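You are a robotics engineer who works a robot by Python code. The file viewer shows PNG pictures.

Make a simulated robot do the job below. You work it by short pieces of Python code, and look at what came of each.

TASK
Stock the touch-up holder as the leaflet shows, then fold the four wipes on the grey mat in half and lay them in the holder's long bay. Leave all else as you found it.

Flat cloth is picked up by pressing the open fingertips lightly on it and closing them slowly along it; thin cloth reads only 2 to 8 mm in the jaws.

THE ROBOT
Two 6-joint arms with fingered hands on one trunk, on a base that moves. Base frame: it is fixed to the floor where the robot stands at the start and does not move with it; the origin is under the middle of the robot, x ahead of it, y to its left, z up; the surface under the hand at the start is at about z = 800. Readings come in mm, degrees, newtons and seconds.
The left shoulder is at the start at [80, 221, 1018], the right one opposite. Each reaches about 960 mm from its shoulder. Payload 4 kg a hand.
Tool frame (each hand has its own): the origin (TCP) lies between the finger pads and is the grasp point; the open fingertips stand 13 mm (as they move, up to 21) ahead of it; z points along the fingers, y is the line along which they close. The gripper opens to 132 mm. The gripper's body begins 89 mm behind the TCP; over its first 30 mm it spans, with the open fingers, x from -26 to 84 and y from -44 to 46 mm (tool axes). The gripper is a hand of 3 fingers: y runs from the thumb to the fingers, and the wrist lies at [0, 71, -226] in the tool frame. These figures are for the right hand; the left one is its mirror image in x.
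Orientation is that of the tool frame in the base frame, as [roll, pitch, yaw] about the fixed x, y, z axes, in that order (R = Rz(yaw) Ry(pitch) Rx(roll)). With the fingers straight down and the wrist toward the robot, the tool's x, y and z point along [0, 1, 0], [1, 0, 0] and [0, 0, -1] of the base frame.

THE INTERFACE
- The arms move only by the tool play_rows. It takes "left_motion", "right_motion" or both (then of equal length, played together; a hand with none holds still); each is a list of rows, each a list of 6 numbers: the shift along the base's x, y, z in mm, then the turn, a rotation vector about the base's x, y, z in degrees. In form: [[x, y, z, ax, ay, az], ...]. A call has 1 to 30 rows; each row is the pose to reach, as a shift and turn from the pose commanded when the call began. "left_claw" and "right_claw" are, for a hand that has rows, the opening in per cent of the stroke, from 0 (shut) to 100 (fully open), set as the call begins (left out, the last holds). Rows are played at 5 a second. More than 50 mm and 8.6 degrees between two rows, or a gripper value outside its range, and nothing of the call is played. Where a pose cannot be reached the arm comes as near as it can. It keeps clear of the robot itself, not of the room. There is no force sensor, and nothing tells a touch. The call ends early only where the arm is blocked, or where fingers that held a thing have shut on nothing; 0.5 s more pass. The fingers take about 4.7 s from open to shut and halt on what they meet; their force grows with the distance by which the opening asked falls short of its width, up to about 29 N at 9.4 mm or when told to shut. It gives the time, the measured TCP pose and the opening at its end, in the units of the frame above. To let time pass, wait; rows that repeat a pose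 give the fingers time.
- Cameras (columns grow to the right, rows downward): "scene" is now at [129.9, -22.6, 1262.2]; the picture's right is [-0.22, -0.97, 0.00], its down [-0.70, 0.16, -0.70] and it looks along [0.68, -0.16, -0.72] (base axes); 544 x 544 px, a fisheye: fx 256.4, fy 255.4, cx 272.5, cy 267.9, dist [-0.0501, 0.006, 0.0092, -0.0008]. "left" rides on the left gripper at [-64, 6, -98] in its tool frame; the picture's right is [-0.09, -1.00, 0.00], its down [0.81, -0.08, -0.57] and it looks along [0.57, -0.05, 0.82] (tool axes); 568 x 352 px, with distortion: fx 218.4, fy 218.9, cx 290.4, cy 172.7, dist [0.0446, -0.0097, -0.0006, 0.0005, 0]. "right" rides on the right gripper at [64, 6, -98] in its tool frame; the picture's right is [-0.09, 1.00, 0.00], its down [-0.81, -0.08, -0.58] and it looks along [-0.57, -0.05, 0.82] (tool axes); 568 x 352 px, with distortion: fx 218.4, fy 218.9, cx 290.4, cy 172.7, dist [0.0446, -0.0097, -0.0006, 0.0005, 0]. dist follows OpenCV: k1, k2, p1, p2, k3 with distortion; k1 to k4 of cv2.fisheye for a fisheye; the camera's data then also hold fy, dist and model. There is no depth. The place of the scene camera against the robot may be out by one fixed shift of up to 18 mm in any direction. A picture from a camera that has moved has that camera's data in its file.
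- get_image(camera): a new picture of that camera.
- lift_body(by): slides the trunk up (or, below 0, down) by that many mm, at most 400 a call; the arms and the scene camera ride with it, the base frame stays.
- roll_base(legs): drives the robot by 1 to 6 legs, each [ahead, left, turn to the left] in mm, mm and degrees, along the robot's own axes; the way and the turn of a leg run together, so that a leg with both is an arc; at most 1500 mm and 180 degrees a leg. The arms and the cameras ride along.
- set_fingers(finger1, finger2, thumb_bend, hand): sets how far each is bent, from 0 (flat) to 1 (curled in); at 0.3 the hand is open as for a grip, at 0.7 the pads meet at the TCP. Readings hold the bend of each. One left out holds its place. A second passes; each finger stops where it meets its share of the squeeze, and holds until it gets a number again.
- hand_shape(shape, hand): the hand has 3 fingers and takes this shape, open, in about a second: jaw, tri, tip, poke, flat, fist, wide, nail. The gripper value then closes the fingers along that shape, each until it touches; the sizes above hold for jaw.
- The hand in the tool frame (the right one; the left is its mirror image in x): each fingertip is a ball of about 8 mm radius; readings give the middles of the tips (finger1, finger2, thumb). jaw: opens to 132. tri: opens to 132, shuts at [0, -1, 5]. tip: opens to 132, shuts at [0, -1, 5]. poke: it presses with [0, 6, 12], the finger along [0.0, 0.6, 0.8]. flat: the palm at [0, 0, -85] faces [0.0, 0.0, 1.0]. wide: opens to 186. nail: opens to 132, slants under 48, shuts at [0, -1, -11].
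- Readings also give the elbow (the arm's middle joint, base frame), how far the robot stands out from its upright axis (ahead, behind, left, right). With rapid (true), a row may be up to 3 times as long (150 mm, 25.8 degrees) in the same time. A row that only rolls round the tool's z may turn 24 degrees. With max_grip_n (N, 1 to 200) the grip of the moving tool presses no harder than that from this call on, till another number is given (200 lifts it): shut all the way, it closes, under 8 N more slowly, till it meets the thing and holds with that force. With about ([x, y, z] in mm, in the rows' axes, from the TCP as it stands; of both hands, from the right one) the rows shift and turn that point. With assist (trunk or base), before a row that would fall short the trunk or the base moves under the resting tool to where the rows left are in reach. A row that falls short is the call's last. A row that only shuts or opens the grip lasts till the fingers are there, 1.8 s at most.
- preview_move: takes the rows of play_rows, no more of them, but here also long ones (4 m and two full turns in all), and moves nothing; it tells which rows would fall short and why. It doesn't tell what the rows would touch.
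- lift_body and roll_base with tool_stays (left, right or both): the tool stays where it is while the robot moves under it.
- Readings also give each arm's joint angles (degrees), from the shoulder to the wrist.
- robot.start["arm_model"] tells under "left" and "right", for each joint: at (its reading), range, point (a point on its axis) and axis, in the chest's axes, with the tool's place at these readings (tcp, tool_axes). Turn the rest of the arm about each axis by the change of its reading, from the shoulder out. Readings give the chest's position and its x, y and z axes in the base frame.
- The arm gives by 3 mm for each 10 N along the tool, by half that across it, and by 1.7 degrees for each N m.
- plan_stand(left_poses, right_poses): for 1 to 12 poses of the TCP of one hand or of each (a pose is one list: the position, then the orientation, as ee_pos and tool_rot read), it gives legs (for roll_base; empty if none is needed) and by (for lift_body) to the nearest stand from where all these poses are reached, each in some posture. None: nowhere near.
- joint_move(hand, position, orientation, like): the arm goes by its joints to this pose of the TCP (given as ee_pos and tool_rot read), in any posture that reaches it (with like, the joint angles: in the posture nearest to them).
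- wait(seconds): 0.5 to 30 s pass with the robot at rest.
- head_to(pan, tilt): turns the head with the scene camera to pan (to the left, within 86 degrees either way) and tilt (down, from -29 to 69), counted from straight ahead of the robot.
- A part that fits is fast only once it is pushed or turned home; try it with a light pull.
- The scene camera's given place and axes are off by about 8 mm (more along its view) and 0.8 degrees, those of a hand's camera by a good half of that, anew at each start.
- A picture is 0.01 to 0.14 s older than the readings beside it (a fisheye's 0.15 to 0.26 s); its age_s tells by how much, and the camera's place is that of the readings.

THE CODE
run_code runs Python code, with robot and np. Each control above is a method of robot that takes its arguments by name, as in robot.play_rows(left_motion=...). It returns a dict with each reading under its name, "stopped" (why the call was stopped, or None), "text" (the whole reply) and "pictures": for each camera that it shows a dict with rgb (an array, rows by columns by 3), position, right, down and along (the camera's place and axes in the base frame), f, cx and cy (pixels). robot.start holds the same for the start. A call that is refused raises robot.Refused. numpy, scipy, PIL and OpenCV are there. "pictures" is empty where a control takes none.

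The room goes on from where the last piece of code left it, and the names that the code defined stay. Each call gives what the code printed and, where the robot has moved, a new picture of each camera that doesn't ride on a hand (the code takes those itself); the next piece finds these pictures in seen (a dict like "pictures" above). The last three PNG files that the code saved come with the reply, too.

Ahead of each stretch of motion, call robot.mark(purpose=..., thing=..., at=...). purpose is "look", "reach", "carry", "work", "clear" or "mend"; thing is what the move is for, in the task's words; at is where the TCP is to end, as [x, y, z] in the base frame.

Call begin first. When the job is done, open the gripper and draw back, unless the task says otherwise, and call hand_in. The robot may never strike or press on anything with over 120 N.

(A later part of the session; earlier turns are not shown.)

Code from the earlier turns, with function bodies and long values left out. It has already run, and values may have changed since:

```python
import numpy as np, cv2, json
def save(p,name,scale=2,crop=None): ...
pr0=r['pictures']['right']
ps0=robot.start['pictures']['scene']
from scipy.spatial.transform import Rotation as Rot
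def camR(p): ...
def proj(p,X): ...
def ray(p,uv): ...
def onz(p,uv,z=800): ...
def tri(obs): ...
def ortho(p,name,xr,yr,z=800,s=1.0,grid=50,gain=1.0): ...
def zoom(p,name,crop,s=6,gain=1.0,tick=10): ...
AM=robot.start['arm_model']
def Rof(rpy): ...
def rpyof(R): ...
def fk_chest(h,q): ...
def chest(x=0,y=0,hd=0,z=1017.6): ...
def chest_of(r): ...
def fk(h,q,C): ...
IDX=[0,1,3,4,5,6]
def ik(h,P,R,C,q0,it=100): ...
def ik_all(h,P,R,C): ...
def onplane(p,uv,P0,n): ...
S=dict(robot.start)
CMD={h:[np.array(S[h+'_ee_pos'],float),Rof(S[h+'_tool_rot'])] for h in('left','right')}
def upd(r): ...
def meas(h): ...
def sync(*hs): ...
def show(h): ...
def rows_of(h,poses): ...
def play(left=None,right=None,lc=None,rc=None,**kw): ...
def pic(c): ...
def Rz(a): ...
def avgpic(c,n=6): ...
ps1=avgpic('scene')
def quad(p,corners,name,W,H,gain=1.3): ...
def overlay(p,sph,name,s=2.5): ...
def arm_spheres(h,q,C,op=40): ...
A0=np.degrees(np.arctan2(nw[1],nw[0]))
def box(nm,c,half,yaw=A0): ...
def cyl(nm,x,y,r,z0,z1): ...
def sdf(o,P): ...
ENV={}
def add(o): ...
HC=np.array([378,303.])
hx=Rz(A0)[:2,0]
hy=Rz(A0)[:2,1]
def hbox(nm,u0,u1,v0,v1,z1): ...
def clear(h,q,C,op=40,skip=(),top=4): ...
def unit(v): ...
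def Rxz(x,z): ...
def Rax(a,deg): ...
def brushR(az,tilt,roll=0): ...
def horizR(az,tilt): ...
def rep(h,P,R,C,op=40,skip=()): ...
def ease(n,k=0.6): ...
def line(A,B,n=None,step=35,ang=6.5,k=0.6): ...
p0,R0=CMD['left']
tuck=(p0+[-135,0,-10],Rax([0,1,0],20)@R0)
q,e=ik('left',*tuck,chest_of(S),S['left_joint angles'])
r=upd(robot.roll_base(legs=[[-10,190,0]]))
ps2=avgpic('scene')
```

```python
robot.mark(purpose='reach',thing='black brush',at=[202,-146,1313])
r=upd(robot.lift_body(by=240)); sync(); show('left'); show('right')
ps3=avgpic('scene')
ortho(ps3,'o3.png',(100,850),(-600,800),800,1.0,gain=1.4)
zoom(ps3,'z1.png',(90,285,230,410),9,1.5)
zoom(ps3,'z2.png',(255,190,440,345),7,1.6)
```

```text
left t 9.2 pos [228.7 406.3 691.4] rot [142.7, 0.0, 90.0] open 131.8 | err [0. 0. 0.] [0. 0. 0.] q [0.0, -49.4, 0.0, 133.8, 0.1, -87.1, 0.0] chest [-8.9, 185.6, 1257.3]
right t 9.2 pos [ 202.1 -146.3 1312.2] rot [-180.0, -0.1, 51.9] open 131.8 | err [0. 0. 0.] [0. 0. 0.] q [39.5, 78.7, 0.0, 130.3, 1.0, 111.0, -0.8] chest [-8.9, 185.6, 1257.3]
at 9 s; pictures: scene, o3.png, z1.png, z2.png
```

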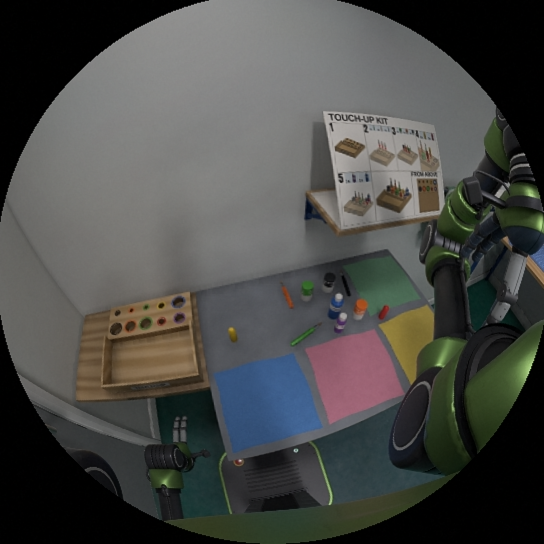

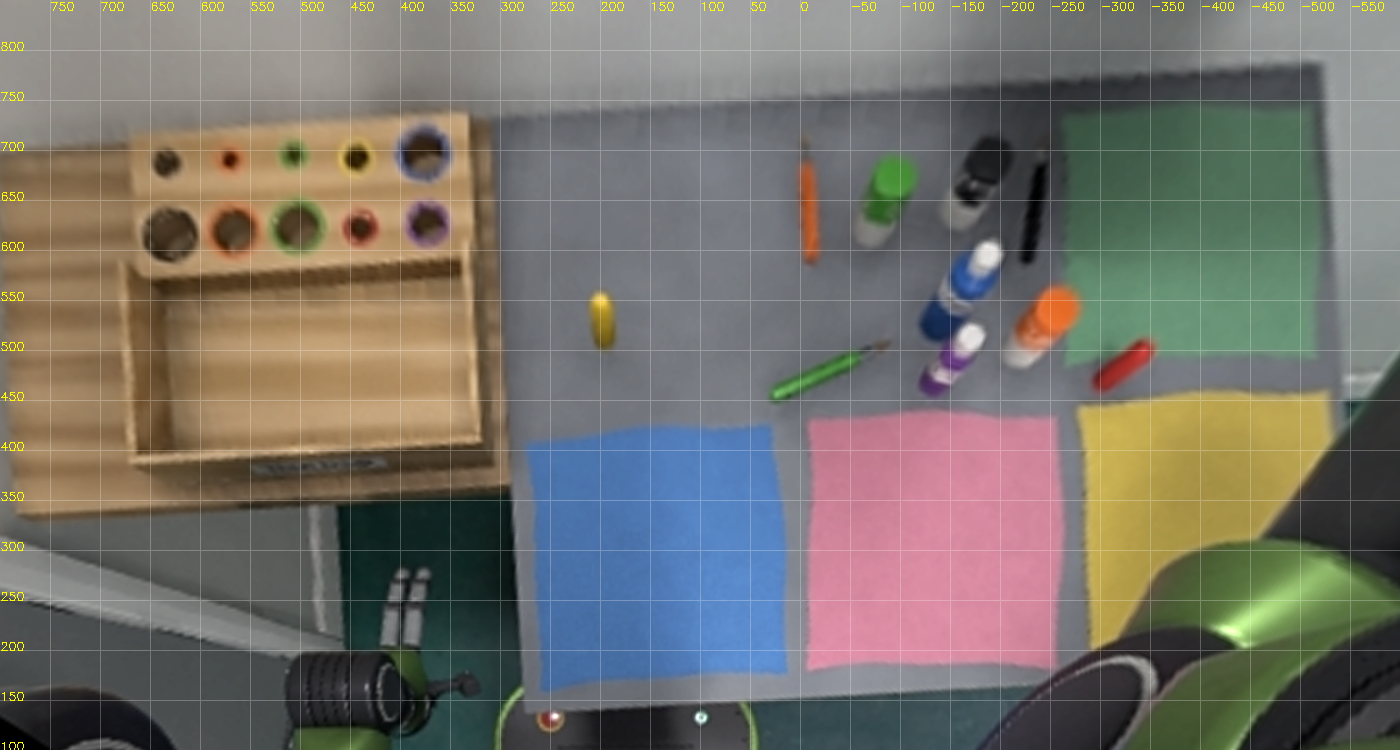

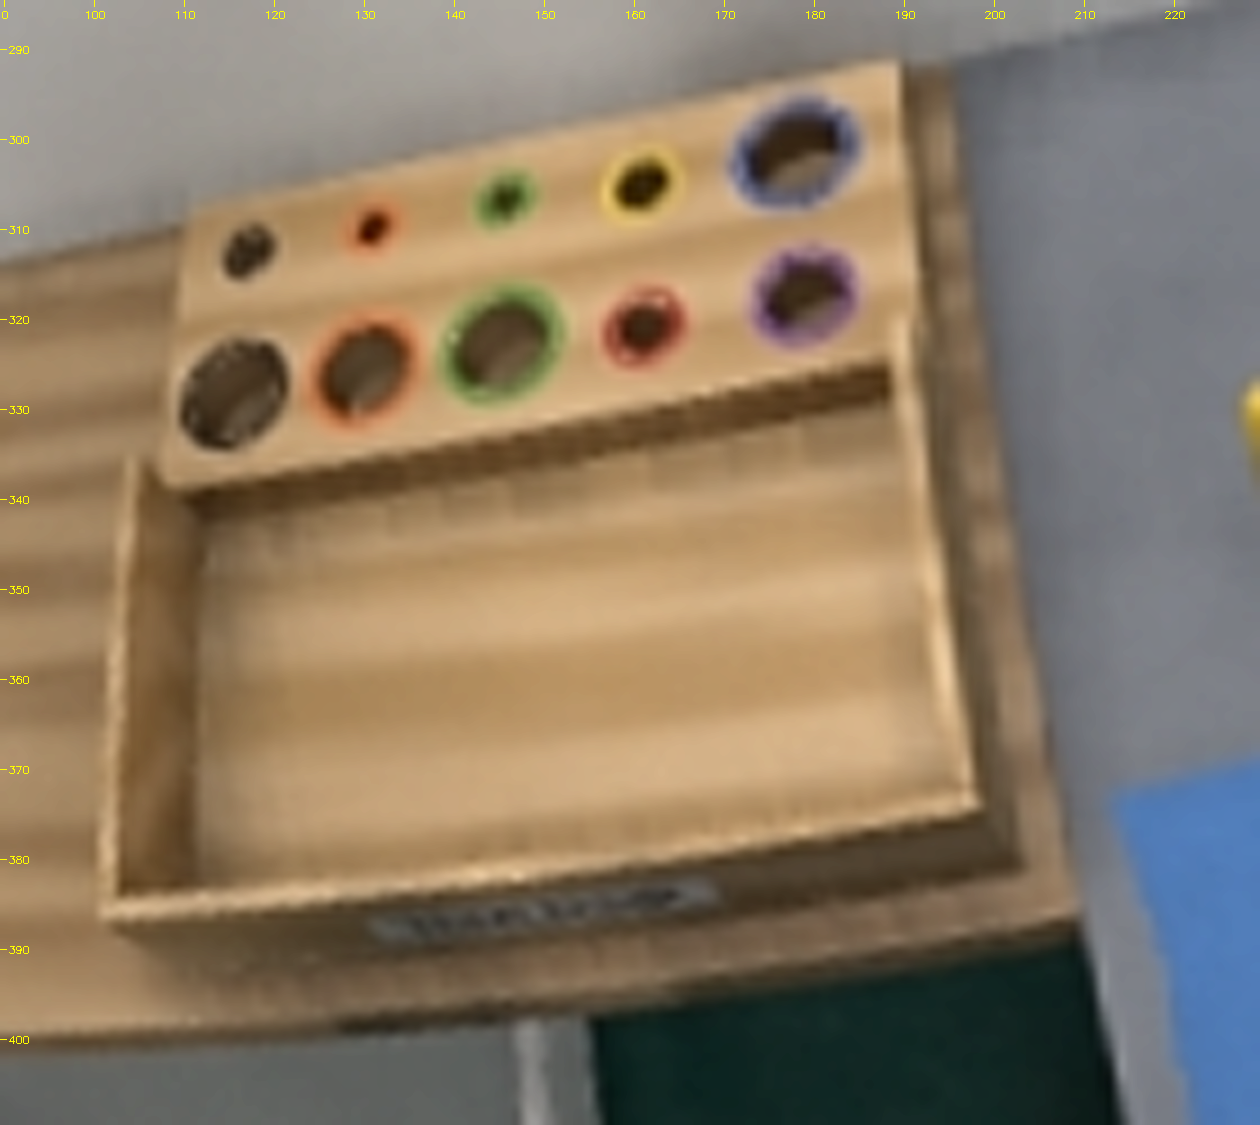

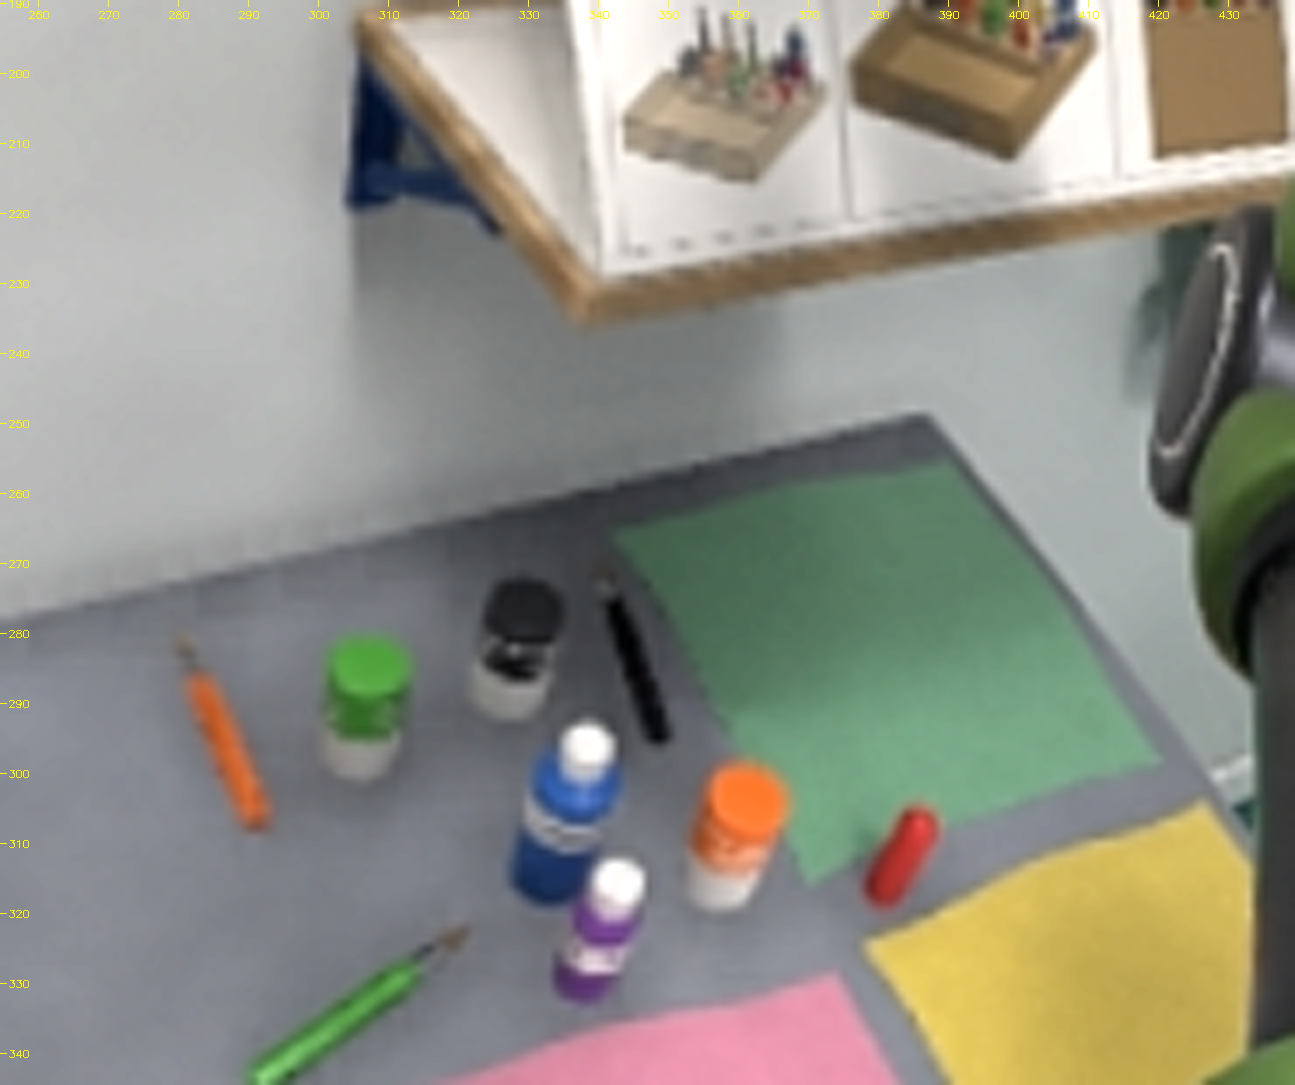

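```python
from scipy.optimize import least_squares
VIEWS={'s0':('scene',ps0),'s1':('scene',ps1),'s2':('scene',ps2),'s3':('scene',ps3)}
OBS={}
def ob(v,crop,s,d):
    for k,(a,b) in d.items(): OBS[(v,k)]=(crop[0]+a/s-.5,crop[1]+b/s-.5)
ob('s1',(200,215),8,dict(gpot=(377,192),kpot=(636,118),opot=(955,374),bbot=(661,268),pbot=(699,478),rcr=(1258,425),gFL=(832,72),gNL=(1095,550),yFL=(1175,643),pFR=(1127,682),pFL=(270,862),oE=(215,435),oT=(173,250),kE=(862,335),kT=(815,152),gE=(132,805),gT=(412,648)))
ob('s2',(275,200),9,dict(gpot=(357,235),kpot=(596,172),opot=(972,424),bbot=(722,308),pbot=(791,513),rcr=(1236,485),gFL=(710,145),gNL=(1063,610),yFL=(1157,697),pFR=(1122,733),pFL=(352,920),oE=(182,490),oT=(85,305),kE=(810,395),kT=(727,228),gE=(190,872),gT=(455,698),mFR=(1140,38)))
ob('s3',(255,190),7,dict(gpot=(370,665),kpot=(524,606),opot=(748,794),bbot=(588,745),pbot=(619,881),rcr=(921,823),gFL=(610,532),gNL=(808,887),yFL=(862,942),pFR=(836,970),oE=(257,820),oT=(198,678),kE=(660,738),kT=(613,600),gT=(415,968),mFR=(928,413),shT=(585,297),shB=(583,327),shK=(357,12),brB=(347,208)))
ob('s2',(300,100),8,dict(shT=(417,302),shB=(415,357),shK=(73,128),brB=(72,408)))
ob('s0',(235,5),8,dict(shT=(205,1090),shK=(45,922)))
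HN=['Hkb','Hob','Hgb','Hy','Hb','Hkp','Hop','Hgp','Hr','Hp','cFRt','cFRb','cFLt','cBR','cBL','cWR','cWL']
ob('s0',(0,240),8,dict(zip(HN,[(381,309),(476,280),(579,248),(687,228),(818,193),(332,436),(428,409),(536,380),(647,359),(783,325),(750,838),(858,935),(85,912),(928,103),(345,275),(833,325),(225,485)])))
ob('s2',(40,230),9,dict(zip(HN,[(416,336),(553,297),(704,256),(859,227),(1040,184),(370,485),(513,447),(670,406),(834,377),(1028,329),(1146,912),(1232,1040),(102,1080),(1175,83),(360,300),(1132,320),(237,542)])))
ob('s3',(90,285),9,dict(zip(HN,[(249,252),(372,228),(506,199),(642,184),(795,152),(234,393),(365,371),(501,344),(644,327),(805,297),(980,808),(1025,868),(100,920),(900,60),(188,207),(905,320),(133,457)])))
ob('s0',(0,240),8,dict(mFL=(1003,122),bFL=(942,853)));ob('s2',(40,230),9,dict(mFL=(1245,113)));ob('s3',(90,285),9,dict(mFL=(950,62),bFL=(1113,795)))
CAL={c:np.zeros(6) for c in('scene','left','right')}
def corr(p,c,v=None):
    q=dict(p); R=camR(p); U,_,Vt=np.linalg.svd(R); R=U@Vt
    pos=p['position']+R@c[:3]; R=R@Rot.from_rotvec(np.radians(c[3:])).as_matrix()
    if v is not None: pos=pos+v[:3]; R=Rot.from_rotvec(np.radians(v[3:])).as_matrix()@R
    q['position']=pos;q['right'],q['down'],q['along']=R.T; return q
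PLANES={'mat':['gFL','gNL','yFL','pFR','pFL','mFR','mFL','bFL'],'blk':HN[:10]}
TOOLOBS=[]  # (camera, picture, point in base frame, pixel, sigma)
PT={};VC={}
def BA(verbose=True,sig=0.4):
    vs=list(VIEWS); ks=sorted({k for v,k in OBS if sum((u,k) in OBS for u in vs)>=2})
    cams=list(CAL); pls=list(PLANES)
    X0=[PT[k] if k in PT else tri([(corr(VIEWS[v][1],CAL[VIEWS[v][0]]),OBS[(v,k)]) for v in vs if (v,k) in OBS])[0] for k in ks]
    x0=np.r_[np.concatenate([CAL[c] for c in cams]),np.concatenate([VC.get(v,np.zeros(6)) for v in vs]),[800.]*len(pls),np.ravel(X0)]
    per={v:([i for i,k in enumerate(ks) if (v,k) in OBS],np.array([OBS[(v,k)] for k in ks if (v,k) in OBS])) for v in vs}
    def un(x):
        a=18;b=a+6*len(vs);c=b+len(pls)
        return x[:a].reshape(3,6),x[a:b].reshape(-1,6),x[b:c],x[c:].reshape(-1,3)
    def f(x,det=False):
        c,vv,pl,X=un(x); r=[]; D={}
        for i,v in enumerate(vs):
            cam,p=VIEWS[v]; idx,uv=per[v]
            if len(idx):
                e=np.nan_to_num(proj(corr(p,c[cams.index(cam)],vv[i]),X[idx])-uv,nan=50); r.append(e.ravel()/(sig if cam=='scene' else 1.5*sig)); D[v]=dict(zip([ks[j] for j in idx],e))
            r.append(vv[i]/([.7,.7,.5,.08,.08,.08] if cam=='scene' else [.6,.6,.6,.1,.1,.1]))
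        for cam,p,P,uv,s in TOOLOBS:
            e=proj(corr(p,c[cams.index(cam)]),P)-uv; r.append(np.ravel(e)/s); D.setdefault('tool',[]).append(e)
        r.append(c[0]/[9,9,12,.6,.6,.6]); r.append(c[1]/[3,3,4,.4,.4,.4]); r.append(c[2]/[3,3,4,.4,.4,.4])
        for j,n in enumerate(pls): r.append(np.array([X[ks.index(k),2]-pl[j] for k in PLANES[n] if k in ks])/(1.0 if n=='mat' else .3))
        return D if det else np.concatenate(r)
    s=least_squares(f,x0,loss='soft_l1',f_scale=1.5,max_nfev=30)
    c,vv,pl,X=un(s.x)
    for i,n in enumerate(cams): CAL[n]=c[i].copy()
    for i,v in enumerate(vs): VC[v]=vv[i].copy()
    for k,x in zip(ks,X): PT[k]=x.copy()
    cov=np.linalg.inv(s.jac.T@s.jac); sd=np.sqrt(np.diag(cov)); 
    if verbose:
        for i,n in enumerate(cams): print(n,np.round(c[i],2).tolist(),'sd',np.round(sd[6*i:6*i+6],2).tolist())
        print(dict(zip(pls,np.round(pl,1))),un(sd)[2])
        D=f(s.x,True)
        for v in D:
            if v=='tool': print('tool',np.round(D[v],1).tolist()); continue
            e=np.array(list(D[v].values())); print(v,'rms %.2f'%np.sqrt((e**2).mean()),np.round(VC[v],2).tolist(),{k:np.round(x,1).tolist() for k,x in D[v].items() if np.abs(x).max()>1.3})
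BA()
for k in PT: print(k,PT[k],end='; ')
zoom(pr0,'z1.png',(200,0,440,240),5,1.0,20)
```

```text
scene [-0.01, -0.09, 0.18, 0.18, 0.02, 0.82] sd [9.0, 9.0, 12.0, 0.25, 0.25, 0.31]
left [0.0, 0.0, 0.0, 0.0, 0.0, -0.0] sd [3.0, 3.0, 4.0, 0.4, 0.4, 0.4]
right [-0.0, -0.0, 0.0, 0.0, -0.0, -0.0] sd [3.0, 3.0, 4.0, 0.4, 0.4, 0.4]
{'mat': np.float64(798.6), 'blk': np.float64(829.9)} [11.2 11.3]
s0 rms 0.13 [0.13, 0.35, -0.06, -0.0, -0.01, 0.05] {}
s1 rms 0.14 [0.03, 0.11, -0.08, 0.02, 0.01, -0.0] {}
s2 rms 0.17 [-0.12, -1.09, -0.03, 0.0, -0.02, -0.07] {}
s3 rms 0.16 [-0.04, 0.33, 0.17, -0.02, 0.02, 0.01] {}
Hb [682.  369.1 829.9]; Hgb [683.  495.  829.9]; Hgp [612.9 491.7 829.9]; Hkb [676.7 618.2 829.9]; Hkp [606.8 615.3 829.9]; Hob [679.6 557.1 829.9]; Hop [609.5 553.4 829.9]; Hp [613.9 365.6 829.9]; Hr [610.9 431.  829.9]; Hy [679.4 434.1 829.9]; bFL [413.7 278.  798.8]; bbot [ 528.5 -136.7  899.4]; brB [ 761.1  -93.9 1028.5]; cBL [702.2 653.7 832.8]; cBR [717.5 324.9 832.1]; cFLt [376.6 638.5 853.8]; cFRb [393.8 312.4 790.8]; cFRt [392.4 311.7 852.5]; cWL [566.1 644.6 854.3]; cWR [580.7 321.4 854.6]; gE [458.   30.2 800.4]; gFL [ 735.5 -263.3  798.7]; gNL [ 482.3 -262.7  798.5]; gT [491.8 -55.4 805.9]; gpot [627.6 -72.3 861.4]; kE [ 585.8 -222.3  804.8]; kT [ 677.9 -236.9  806.9]; kpot [ 643.7 -159.9  861.8]; mFL [740.5 310.7 798.3]; mFR [ 783.2 -521.7  798.6]; oE [593.9  -9.6 801.9]; oT [685.1  -4.9 804.5]; opot [ 503.7 -216.6  864.5]; pFL [433.2  -5.1 798.7]; pFR [ 432.7 -253.1  798.5]; pbot [ 469.5 -131.1  879.3]; rcr [ 467.1 -298.4  858.2]; shB [ 553.6 -103.4 1117.3]; shK [ 764.2  -91.9 1132.7]; shT [ 550.7 -100.3 1133.6]; yFL [ 442.2 -273.4  798.5];
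at 9 s; pictures: z1.png
```

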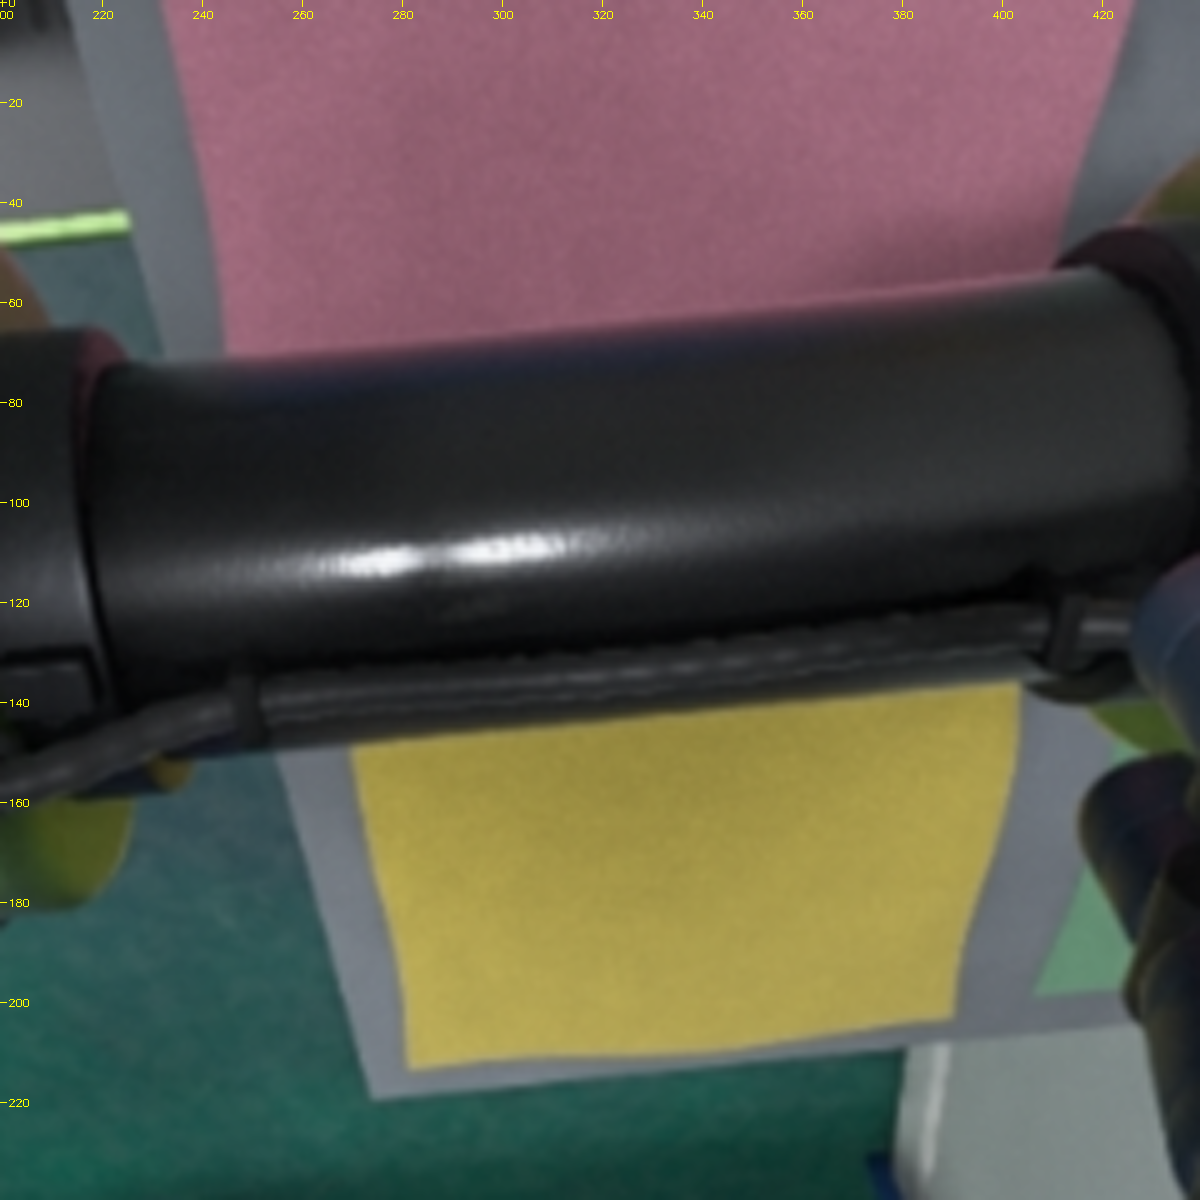

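```python
def rebuild():
    global A0,hx,hy,HC,ZM
    ZM=np.mean([PT[k][2] for k in PLANES['mat'] if k in PT])
    d=PT['mFL']-PT['mFR']; A0=np.degrees(np.arctan2(-d[0],d[1])); n=Rz(A0)[:,0]; t=Rz(A0)[:,1]
    m=(PT['mFL']+PT['mFR'])/2
    add(box('mat',np.r_[(m-n*300)[:2],ZM-15],(300,418,15),A0))
    add(box('side',np.r_[(PT['mFL']-n*187+t*245)[:2],ZM-7-15],(187,245,15),A0))
    add(box('wall',np.r_[(m+n*100)[:2],1000],(100,2000,1000),A0))
    s=PT['shB']; add(box('shelf',np.r_[(s+n*110-t*235)[:2],s[2]-1+150],(110,238,150),A0))
    b=PT['brB']
    for nm,off in(('br1',0),('br2',405)):
        add(box(nm,np.r_[(b-n*15-t*(off+12))[:2],b[2]+42],(15,15,45),A0))
        add(box(nm+'b',np.r_[(b-n*45-t*(off+12))[:2],b[2]+57],(20,10,30),A0))
        add(box(nm+'c',np.r_[(b-n*110-t*(off+12))[:2],b[2]+75],(50,10,14),A0))
    d=PT['Hkp']-PT['Hp']; AH=np.degrees(np.arctan2(-d[0],d[1])); hx=Rz(AH)[:2,0]; hy=Rz(AH)[:2,1]; HC=PT['cFRt'][:2].copy()
    zt=PT['cWR'][2]; zb=PT['Hp'][2]; z0=ZM-7
    def hbox(nm,u0,u1,v0,v1,z1): add(box(nm,np.r_[HC+hx*(u0+u1)/2+hy*(v0+v1)/2,(z0+z1)/2],((u1-u0)/2,(v1-v0)/2,(z1-z0)/2),AH))
    hbox('hfront',0,6,0,328,zt);hbox('hright',0,188,0,6,zt);hbox('hleft',0,188,322,328,zt);hbox('hblock',185,325,0,328,zb)
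    for k,r,dz in(('gpot',20,0),('kpot',20,0),('opot',20,0),('bbot',11,0),('pbot',14,0),('rcr',10,8),('ycr',10,8)):
        if k in PT and k not in DONE: add(cyl(k,PT[k][0],PT[k][1],r,ZM,PT[k][2]+dz))
    if 'bbot' not in DONE: add(cyl('bbot2',PT['bbot'][0],PT['bbot'][1],19,ZM,PT['bbot'][2]-20))
    print('wall yaw',A0,'holder yaw',AH,'mat z',ZM)
DONE=set(); rebuild()
def follow(h,poses,C=None,q=None,op=30,skip=(),verbose=True,every=1):
    C=C or chest_of(S); q=np.array(S[h+'_joint angles'] if q is None else q,float); worst=(999,)
    for i,(p,R) in enumerate(poses):
        q1,e=ik(h,p,R,C,q); dq=np.abs(q1-q).max(); q=q1
        c=clear(h,q,C,op,skip,3); worst=min(worst,c[0])
        if verbose and (i%every==0 or i==len(poses)-1 or e>1): print(i,np.round(p),np.round(q[IDX]),'e%.1f dq%.0f'%(e,dq),c)
    return q,worst
def resample(f,step=40,ang=7.0,k=0.5,N=300,n=None):
    P=[f(s) for s in np.linspace(0,1,N)]
    d=[0]+[max(np.linalg.norm(P[i+1][0]-P[i][0])/step,np.degrees(Rot.from_matrix(P[i+1][1]@P[i][1].T).magnitude())/ang) for i in range(N-1)]
    d=np.cumsum(d); peak=1+k*(np.pi/2-1)
    n=n or max(1,int(np.ceil(d[-1]*peak)))
    return [f(float(np.interp(s*d[-1],d,np.linspace(0,1,N)))) for s in ease(n,k)]
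def jpath(h,B,q1,C=None,via=None,**kw):
    C=C or chest_of(S); A=CMD[h]; q0,_=ik(h,*A,C,S[h+'_joint angles'])
    def f(s):
        q=q0+(q1-q0)*s
        if via is not None: q=q+4*s*(1-s)*np.array(via)
        return fk(h,q,C)[:2]
    ps=resample(f,**kw); ps[-1]=(np.array(B[0],float),B[1]); return ps
C=chest_of(S)
W1=(np.array([545,-218,945.]),brushR(-9,-42))
qs=ik_all('right',*W1,C); print(qs)
q1=[q for q in qs if q[5]>0][0]
path=jpath('right',W1,q1,step=46,ang=8.2,k=0.3); print(len(path)); follow('right',path,op=60)
```

```text
wall yaw 2.937381189856615 holder yaw 1.6338114327108881 mat z 798.5700583036345
[array([  35.9,   12.7,    0. ,  121.8,   57. , -106.4,   78.8]), array([  35.9,   12.7,    0. ,  121.8, -123. ,  106.4, -101.2])]
19
0 [ 215. -134. 1307.] [ 39.  76. 130.  -3. 111.  -4.] e0.0 dq4 [(137, 'shelf', 'elbow'), (226, 'br1c', 'elbow'), (302, 'rcr', 'elbow')]
1 [ 231. -121. 1303.] [ 39.  74. 130.  -8. 111.  -8.] e0.0 dq5 [(138, 'shelf', 'elbow'), (222, 'br1c', 'elbow'), (287, 'rcr', 'elbow')]
2 [ 249. -108. 1298.] [ 39.  71. 129. -13. 111. -12.] e0.0 dq5 [(140, 'shelf', 'elbow'), (218, 'br1c', 'elbow'), (272, 'rcr', 'elbow')]
3 [ 272.  -95. 1294.] [ 39.  68. 129. -19. 110. -17.] e0.0 dq6 [(143, 'shelf', 'elbow'), (216, 'br1c', 'elbow'), (255, 'rcr', 'elbow')]
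4 [ 298.  -84. 1290.] [ 39.  65. 128. -25. 110. -22.] e0.0 dq6 [(148, 'shelf', 'elbow'), (216, 'br1c', 'elbow'), (237, 'pbot', 'elbow')]
5 [ 328.  -75. 1284.] [ 38.  61. 128. -32. 110. -27.] e0.0 dq7 [(154, 'shelf', 'elbow'), (217, 'pbot', 'elbow'), (219, 'br1c', 'elbow')]
6 [ 362.  -70. 1276.] [ 38.  57. 127. -40. 110. -34.] e0.0 dq8 [(147, 'shelf', 'cam'), (197, 'pbot', 'elbow'), (204, 'rcr', 'elbow')]
7 [ 400.  -71. 1264.] [ 38.  52. 127. -48. 109. -40.] e0.0 dq8 [(113, 'shelf', 'f1'), (179, 'pbot', 'elbow'), (192, 'rcr', 'elbow')]
8 [ 439.  -78. 1246.] [ 38.  48. 126. -57. 109. -48.] e0.0 dq9 [(77, 'shelf', 'f1'), (163, 'pbot', 'elbow'), (170, 'br1c', 'f1')]
9 [ 474.  -89. 1223.] [ 37.  43. 126. -66. 109. -55.] e0.0 dq9 [(45, 'shelf', 'f1'), (131, 'br1c', 'f1'), (153, 'pbot', 'elbow')]
10 [ 503. -104. 1195.] [ 37.  39. 125. -74. 108. -61.] e0.0 dq8 [(20, 'shelf', 'f1'), (94, 'br1c', 'f1'), (140, 'mat', 'elbow')]
11 [ 526. -122. 1164.] [ 37.  35. 125. -82. 108. -68.] e0.0 dq8 [(1, 'shelf', 'f1'), (66, 'br1c', 'f1'), (122, 'mat', 'elbow')]
12 [ 543. -139. 1130.] [ 37.  31. 124. -89. 108. -74.] e0.0 dq7 [(-12, 'shelf', 'f1'), (55, 'br1c', 'thumb'), (106, 'mat', 'elbow')]
13 [ 554. -156. 1096.] [ 37.  27. 124. -96. 107. -79.] e0.0 dq7 [(4, 'shelf', 'thumb'), (38, 'br1c', 'thumb'), (92, 'mat', 'elbow')]
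14 [ 559. -172. 1062.] [  36.   24.  123. -102.  107.  -84.] e0.0 dq6 [(14, 'shelf', 'cam'), (38, 'br1c', 'thumb'), (80, 'mat', 'elbow')]
15 [ 560. -186. 1029.] [  36.   21.  123. -108.  107.  -89.] e0.0 dq6 [(12, 'shelf', 'cam'), (62, 'br1c', 'thumb'), (71, 'mat', 'elbow')]
16 [ 557. -199.  998.] [  36.   18.  122. -114.  107.  -94.] e0.0 dq5 [(12, 'shelf', 'cam'), (63, 'mat', 'elbow'), (84, 'br1c', 'thumb')]
17 [ 552. -209.  970.] [  36.   15.  122. -119.  107.  -98.] e0.0 dq5 [(22, 'shelf', 'cam'), (56, 'mat', 'elbow'), (69, 'bbot', 'thumb')]
18 [ 545. -218.  945.] [  36.   13.  122. -123.  106. -101.] e0.0 dq4 [(42, 'shelf', 'cam'), (49, 'bbot', 'thumb'), (51, 'mat', 'elbow')]
at 9 s; pictures: none, as the robot has not moved
```

```python
def rodv(a,th):
    K=np.array([[0,-a[2],a[1]],[a[2],0,-a[0]],[-a[1],a[0],0]])
    return np.eye(3)+np.sin(th)[:,None,None]*K+(1-np.cos(th))[:,None,None]*(K@K)
def fkv(h,Q,C):
    m=AM[h];N=len(Q);R=np.tile(C[1],(N,1,1));t=np.tile(C[0],(N,1)).astype(float);pts=[];axs=[]
    for i in range(7):
        a=np.array(m['axis'][i],float);p=np.array(m['point'][i],float)
        pts.append(R@p+t);axs.append(R@a)
        if i==2: continue
        Ri=rodv(a/np.linalg.norm(a),np.radians(Q[:,i]-m['at'][i]))
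        t=np.einsum('nij,nj->ni',R,p-Ri@p)+t;R=R@Ri
    return R@np.array(m['tcp'])+t,R@np.array(m['tool_axes']).T,np.stack(pts,1),np.stack(axs,1)
def fk(h,q,C):
    a=fkv(h,np.array([q],float),C); return a[0][0],a[1][0],a[2][0],a[3][0]
def tool_sph(h,op,held=None):
    sg=1 if h=='right' else -1; L=[]
    def cap(a,b,r,nm):
        a=np.array(a,float)*[sg,1,1];b=np.array(b,float)*[sg,1,1]
        for t in np.linspace(0,1,max(2,int(np.linalg.norm(b-a)/max(r*.9,8))+1)): L.append((a+(b-a)*t,r,nm))
    cap((0,71,-226),(0,26,-172),33,'wrist2');cap((0,26,-172),(0,8,-148),32,'hand');cap((0,-18,-115),(0,20,-115),28,'palm');cap((68,0,-105),(68,12,-105),16,'cam')
    y=op/2+8;k=max(y+4,0.55*y+22)
    for x,s,nm in((12,1,'f1'),(-12,1,'f2'),(0,-1,'thumb')):
        cap((x,s*y,5),(x,s*k,-35),9,nm);cap((x,s*k,-35),(x,s*32,-90),12,nm)
    if held is not None:
        a,b,r=held
        for t in np.linspace(0,1,8): L.append((np.array(a)+(np.array(b)-a)*t,r,'held'))
    return np.array([l[0] for l in L]),np.array([l[1] for l in L],float),[l[2] for l in L]
def sphv(h,Q,C,ts):
    p,R,pts,axs=fkv(h,Q,C); P=[];r=[];nm=[]
    def cap(a,b,rr,n,name):
        for t in np.linspace(0,1,n): P.append(a+(b-a)*t);r.append(rr);nm.append(name)
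    cap(pts[:,1],pts[:,2],58,2,'upper');cap(pts[:,2],pts[:,3],45,6,'upper');cap(pts[:,3]-25*axs[:,3],pts[:,3]+25*axs[:,3],50,2,'elbow')
    cap(pts[:,3],pts[:,4],50,3,'elbow');cap(pts[:,4],pts[:,5],36,8,'fore');cap(pts[:,5]-28*axs[:,5],pts[:,5]+28*axs[:,5],34,3,'wrist')
    P=np.stack(P,1); T=np.einsum('nij,mj->nmi',R,ts[0])+p[:,None]
    return np.concatenate([P,T],1),np.r_[r,ts[1]],nm+ts[2],p,R
HELD={'left':None,'right':None}
def distv(h,Q,C,ts,skip=()):
    P,r,nm,p,R=sphv(h,Q,C,ts); ks=[k for k in ENV if k not in skip]
    D=np.stack([sdf(ENV[k],P.reshape(-1,3)).reshape(P.shape[:2])-r for k in ks],1)
    if 'tips' in skip and 'mat' in ks: D[:,ks.index('mat'),np.isin(nm,['f1','f2','thumb','held'])]=999
    return D,ks,nm,p,R
def clear(h,q,C,op=40,skip=(),top=4):
    D,ks,nm,_,_=distv(h,np.array([q],float),C,tool_sph(h,op,HELD[h]),skip); D=D[0]
    return sorted((round(float(D[i].min())),k,nm[D[i].argmin()]) for i,k in enumerate(ks))[:top]
def plan(h,B,q1,op=40,margin=40,C=None,A=None,q0=None,upright=None,skip=(),step=46,ang=8.2,k=0.3,init=None,N=26):
    C=C or chest_of(S); A=A or CMD[h]
    q0,_=ik(h,*A,C,S[h+'_joint angles'] if q0 is None else q0); q1,e=ik(h,*B,C,q1); assert e<1,e
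    ts=tool_sph(h,op,HELD[h]); s=np.linspace(0,1,N); rg=np.array(AM[h]['range'],float)
    def Qof(x,s):
        Q=q0+np.outer(s,q1-q0); Q[:,IDX]+=np.stack([np.sin(np.pi*s*j) for j in(1,2,3)],1)@x.reshape(3,6); return Q
    De=distv(h,np.array([q0,q1]),C,ts,skip)[0].min(2)
    mg=np.minimum(margin,np.minimum(np.maximum(De[0],0)[None]+s[:,None]*margin*3,np.maximum(De[1],0)[None]+(1-s[:,None])*margin*3))
    def f(x):
        Q=Qof(x,s); D,ks,nm,p,R=distv(h,Q,C,ts,skip)
        dR=Rot.from_matrix(R[1:]@R[:-1].transpose(0,2,1)).as_rotvec()
        r=[np.diff(p,axis=0).ravel()/46,np.degrees(dR).ravel()/8.2,np.diff(Q[:,IDX],axis=0).ravel()/20,np.diff(p,2,axis=0).ravel()/15,np.maximum(mg-D.min(2),0).ravel()/3,
           np.maximum(Q-rg[:,1]+3,0)[1:-1][:,IDX].ravel(),np.maximum(rg[:,0]+3-Q,0)[1:-1][:,IDX].ravel()]
        if upright is not None: r.append((R@upright)[:,:2].ravel()*15)
        return np.concatenate(r)
    x=least_squares(f,np.zeros(18) if init is None else init,diff_step=None,x_scale=10,max_nfev=40).x
    ps=resample(lambda t:fk(h,Qof(x,np.array([t]))[0],C)[:2],step=step,ang=ang,k=k,N=120); ps[-1]=(np.array(B[0],float),B[1])
    return ps
import time;t0=time.time()
W1=(np.array([560,-222,925.]),brushR(-9,-38))
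path=plan('right',W1,q1,op=60,margin=50); print(len(path),time.time()-t0); follow('right',path,op=60)
pv=robot.preview_move(right_motion=rows_of('right',path)); print(pv['text'])
```

```text
18 1.6706833839416504
0 [ 209. -141. 1304.] [ 42.  76. 131.  -3. 111.  -4.] e0.0 dq4 [(148, 'shelf', 'elbow'), (242, 'br1c', 'elbow'), (304, 'rcr', 'elbow')]
1 [ 218. -137. 1295.] [ 45.  74. 132.  -7. 112.  -7.] e0.0 dq4 [(162, 'shelf', 'elbow'), (254, 'br1c', 'elbow'), (292, 'rcr', 'elbow')]
2 [ 229. -135. 1286.] [ 47.  71. 133. -11. 112. -11.] e0.0 dq5 [(177, 'shelf', 'elbow'), (269, 'br1c', 'elbow'), (280, 'rcr', 'elbow')]
3 [ 243. -133. 1275.] [ 50.  68. 134. -17. 112. -15.] e0.0 dq5 [(193, 'shelf', 'elbow'), (268, 'rcr', 'elbow'), (283, 'br1c', 'elbow')]
4 [ 260. -132. 1263.] [ 52.  64. 135. -23. 112. -19.] e0.0 dq6 [(209, 'shelf', 'elbow'), (254, 'rcr', 'elbow'), (279, 'opot', 'elbow')]
5 [ 280. -132. 1249.] [ 54.  60. 137. -29. 112. -23.] e0.0 dq7 [(224, 'shelf', 'elbow'), (238, 'rcr', 'elbow'), (251, 'mat', 'elbow')]
6 [ 303. -133. 1232.] [ 55.  54. 138. -37. 112. -28.] e0.0 dq8 [(217, 'mat', 'elbow'), (219, 'shelf', 'f1'), (221, 'rcr', 'elbow')]
7 [ 329. -136. 1212.] [ 56.  47. 140. -45. 112. -34.] e0.0 dq8 [(180, 'mat', 'elbow'), (196, 'shelf', 'f1'), (209, 'rcr', 'elbow')]
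8 [ 357. -143. 1187.] [ 56.  39. 141. -54. 112. -42.] e0.0 dq9 [(140, 'mat', 'elbow'), (171, 'shelf', 'f1'), (208, 'rcr', 'elbow')]
9 [ 385. -158. 1155.] [ 56.  30. 140. -64. 112. -52.] e0.0 dq10 [(104, 'mat', 'elbow'), (147, 'shelf', 'f1'), (205, 'br1c', 'f1')]
10 [ 409. -176. 1120.] [ 56.  23. 139. -72. 112. -62.] e0.0 dq10 [(80, 'mat', 'elbow'), (128, 'shelf', 'f1'), (184, 'br1c', 'thumb')]
11 [ 428. -194. 1085.] [ 55.  18. 136. -80. 112. -71.] e0.0 dq9 [(65, 'mat', 'elbow'), (116, 'shelf', 'thumb'), (164, 'br1c', 'thumb')]
12 [ 446. -209. 1050.] [ 53.  15. 133. -88. 112. -80.] e0.0 dq8 [(56, 'mat', 'elbow'), (110, 'shelf', 'thumb'), (151, 'br1c', 'thumb')]
13 [ 465. -220. 1016.] [ 51.  13. 130. -95. 111. -87.] e0.0 dq8 [(51, 'mat', 'elbow'), (110, 'shelf', 'cam'), (124, 'rcr', 'f2')]
14 [ 487. -227.  986.] [  48.   12.  127. -103.  110.  -92.] e0.0 dq8 [(50, 'mat', 'elbow'), (86, 'shelf', 'cam'), (95, 'rcr', 'f2')]
15 [ 511. -229.  960.] [  43.   12.  123. -111.  109.  -96.] e0.0 dq8 [(51, 'mat', 'elbow'), (63, 'shelf', 'cam'), (68, 'bbot', 'thumb')]
16 [ 536. -227.  940.] [  39.   14.  120. -118.  108.  -99.] e0.0 dq7 [(50, 'shelf', 'cam'), (51, 'bbot', 'thumb'), (53, 'mat', 'elbow')]
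17 [ 560. -222.  925.] [  34.   15.  116. -125.  107. -101.] e0.0 dq7 [(46, 'bbot', 'thumb'), (52, 'bbot2', 'thumb'), (52, 'shelf', 'cam')]
every row is in reach
right fingertips at the last pose, as now bent (base frame): [[561.0, -297.0, 929.0], [542.0, -294.0, 914.0], [574.0, -148.0, 922.0]]
at 9 s; pictures: scene
```

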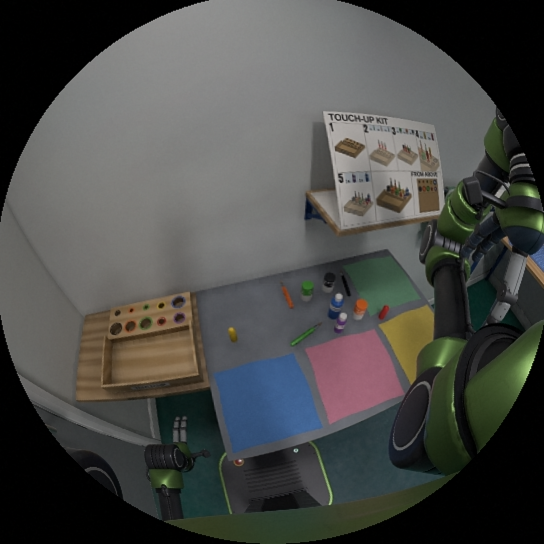

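```python
robot.mark(purpose='reach',thing='black brush',at=[645,-232,812])
r=play(right=path,rc=23); show('right'); print(S['right_fingertips'],S['right_bend'])
pr1=avgpic('right',4); ps4=avgpic('scene',4)
zoom(pr1,'z1.png',(0,0,568,352),2.5,1.3,20)
zoom(ps4,'z2.png',(280,200,450,400),6,1.6,10)
```

```text
right t 13.5 pos [ 559.8 -221.6  925.7] rot [180.0, -37.9, -9.2] open 29.5 | err [-0.2  0.4  0.7] [ 0.   0.1 -0.2] q [34.3, 15.0, 0.0, 116.8, -125.2, 106.8, -100.5] chest [-9.3, 185.9, 1257.3]
[[12.3, 22.4, 4.9], [-11.5, 22.4, 4.3], [1.1, -24.6, 4.5]] [0.61, 0.61, 0.61]
at 13 s; pictures: scene, z1.png, z2.png
```

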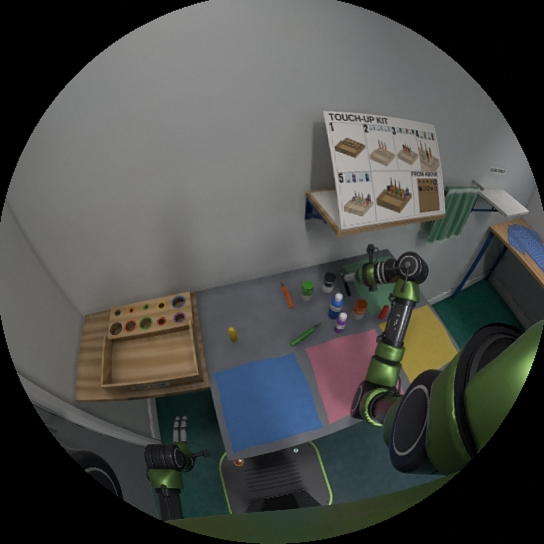

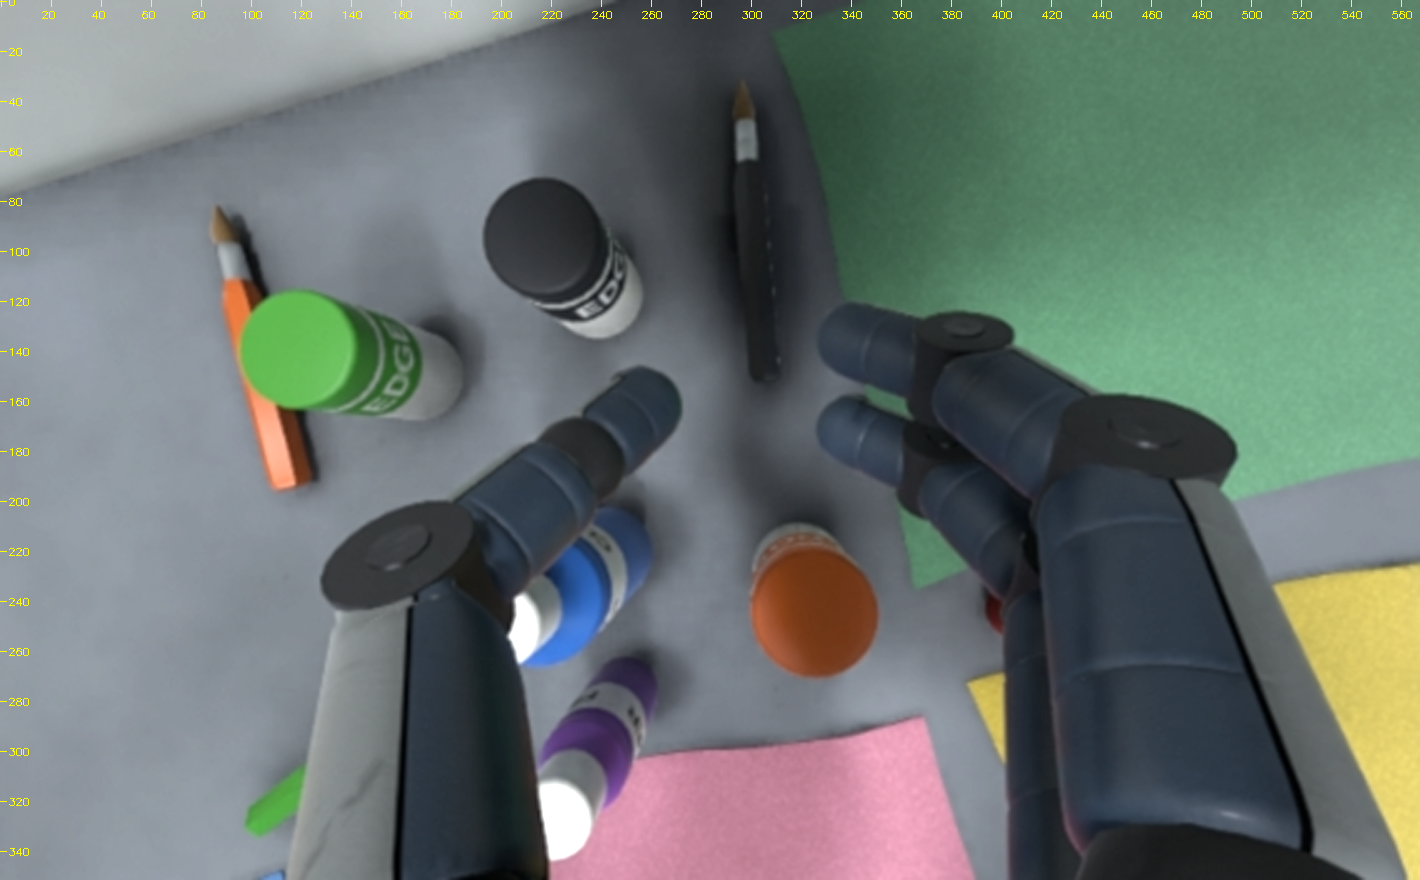

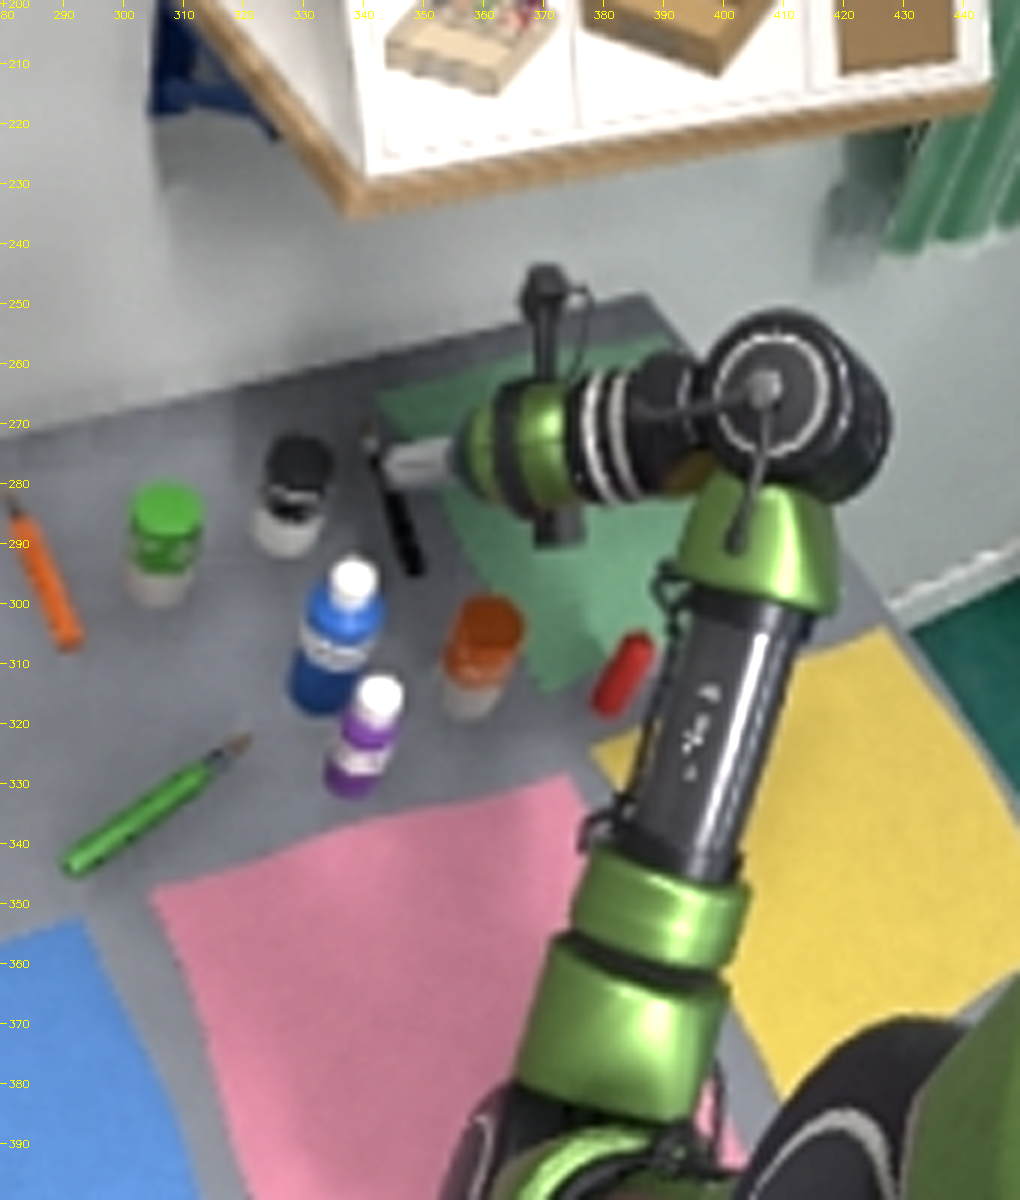

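```python
VIEWS['r1']=('right',pr1); VIEWS['r0']=('right',pr0)
ob('r1',(0,0),2.5,dict(gpot=(299,348),kpot=(543,235),opot=(815,611),gFL=(772,33),gNL=(913,588),yFL=(968,681),pFR=(924,716),oE=(291,484),oT=(238,283),kE=(765,374),kT=(748,162),gE=(255,825),pbot=(553,819)))
ob('r0',(200,0),5,dict(yFR=(953,1015),gNR=(1033,995)))
ob('s3',(255,190),7,dict(yFR=(1205,800),gNR=(1163,762)))
PLANES['mat']+=['yFR','gNR']
POSE={'r1':meas('right')}
p,R=meas('right'); tips=np.array(S['right_fingertips'])
print(proj(pr1,tips@R.T+p)*2.5+1.25)
BA()
for k in PT: print(k,PT[k],end='; ')
zoom(pr1,'z1.png',(220,100,400,210),8,1.8,10)
```

```text
[[829.  342.2]
 [827.8 438.1]
 [614.8 407.2]]
scene [11.33, 1.62, -2.42, 0.11, -0.07, 0.78] sd [3.66, 3.49, 4.48, 0.2, 0.21, 0.24]
left [-0.0, 0.0, -0.0, 0.0, 0.0, 0.0] sd [3.0, 3.0, 4.0, 0.4, 0.4, 0.4]
right [-4.61, 1.51, 2.53, -0.13, 0.12, 0.33] sd [2.42, 2.25, 3.9, 0.29, 0.24, 0.3]
{'mat': np.float64(797.5), 'blk': np.float64(829.9)} [4.2 4.8]
s0 rms 0.14 [0.17, 0.31, -0.12, -0.01, -0.0, 0.04] {}
s1 rms 0.21 [-0.03, 0.21, -0.0, 0.03, 0.01, -0.0] {}
s2 rms 0.17 [-0.15, -1.2, -0.06, 0.01, -0.01, -0.06] {}
s3 rms 0.16 [-0.02, 0.24, 0.18, -0.02, 0.0, 0.01] {}
r1 rms 0.17 [0.05, 0.1, -0.04, -0.02, -0.01, -0.01] {}
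r0 rms 0.15 [-0.03, -0.06, 0.04, -0.02, 0.0, -0.01] {}
Hb [676.  360.1 829.9]; Hgb [676.8 486.2 829.9]; Hgp [606.8 482.9 829.9]; Hkb [670.6 609.7 829.9]; Hkp [600.6 606.6 829.9]; Hob [673.5 548.4 829.9]; Hop [603.4 544.7 829.9]; Hp [607.9 356.6 829.9]; Hr [604.9 422.1 829.9]; Hy [673.4 425.3 829.9]; bFL [408.2 269.1 797.7]; bbot [ 523.1 -146.1  899.3]; brB [ 756.3 -103.2 1028.1]; cBL [695.9 645.1 832.9]; cBR [711.7 316.  831.9]; cFLt [369.9 629.3 854.4]; cFRb [387.7 303.  790.9]; cFRt [386.3 302.2 852.7]; cWL [559.6 635.7 854.6]; cWR [574.9 312.3 854.6]; gE [449.3  21.5 805. ]; gFL [ 731.2 -272.5  797.6]; gNL [ 478.6 -272.6  796.7]; gT [486.  -64.6 806. ]; gpot [620.6 -81.  862.6]; kE [ 583.2 -233.   801.8]; kT [ 674.4 -247.4  804.8]; kpot [ 638.  -169.   861.6]; mFL [735.6 302.2 797.3]; mFR [ 778.9 -531.2  797.5]; oE [586.5 -18.5 803.6]; oT [679.6 -14.  804. ]; opot [ 498.3 -226.7  864.2]; pFL [428.1 -14.6 797.7]; pFR [ 427.7 -262.8  797.7]; pbot [ 463.6 -140.3  879.8]; rcr [ 462.1 -308.1  857.7]; shB [ 548.4 -113.  1117.2]; shK [ 759.5 -101.3 1132.3]; shT [ 545.7 -110.1 1133.5]; yFL [ 437.5 -283.9  797.4]; gNR [ 482.9 -522.3  797.5]; yFR [ 450.2 -532.5  797.5];
at 13 s; pictures: z1.png
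```

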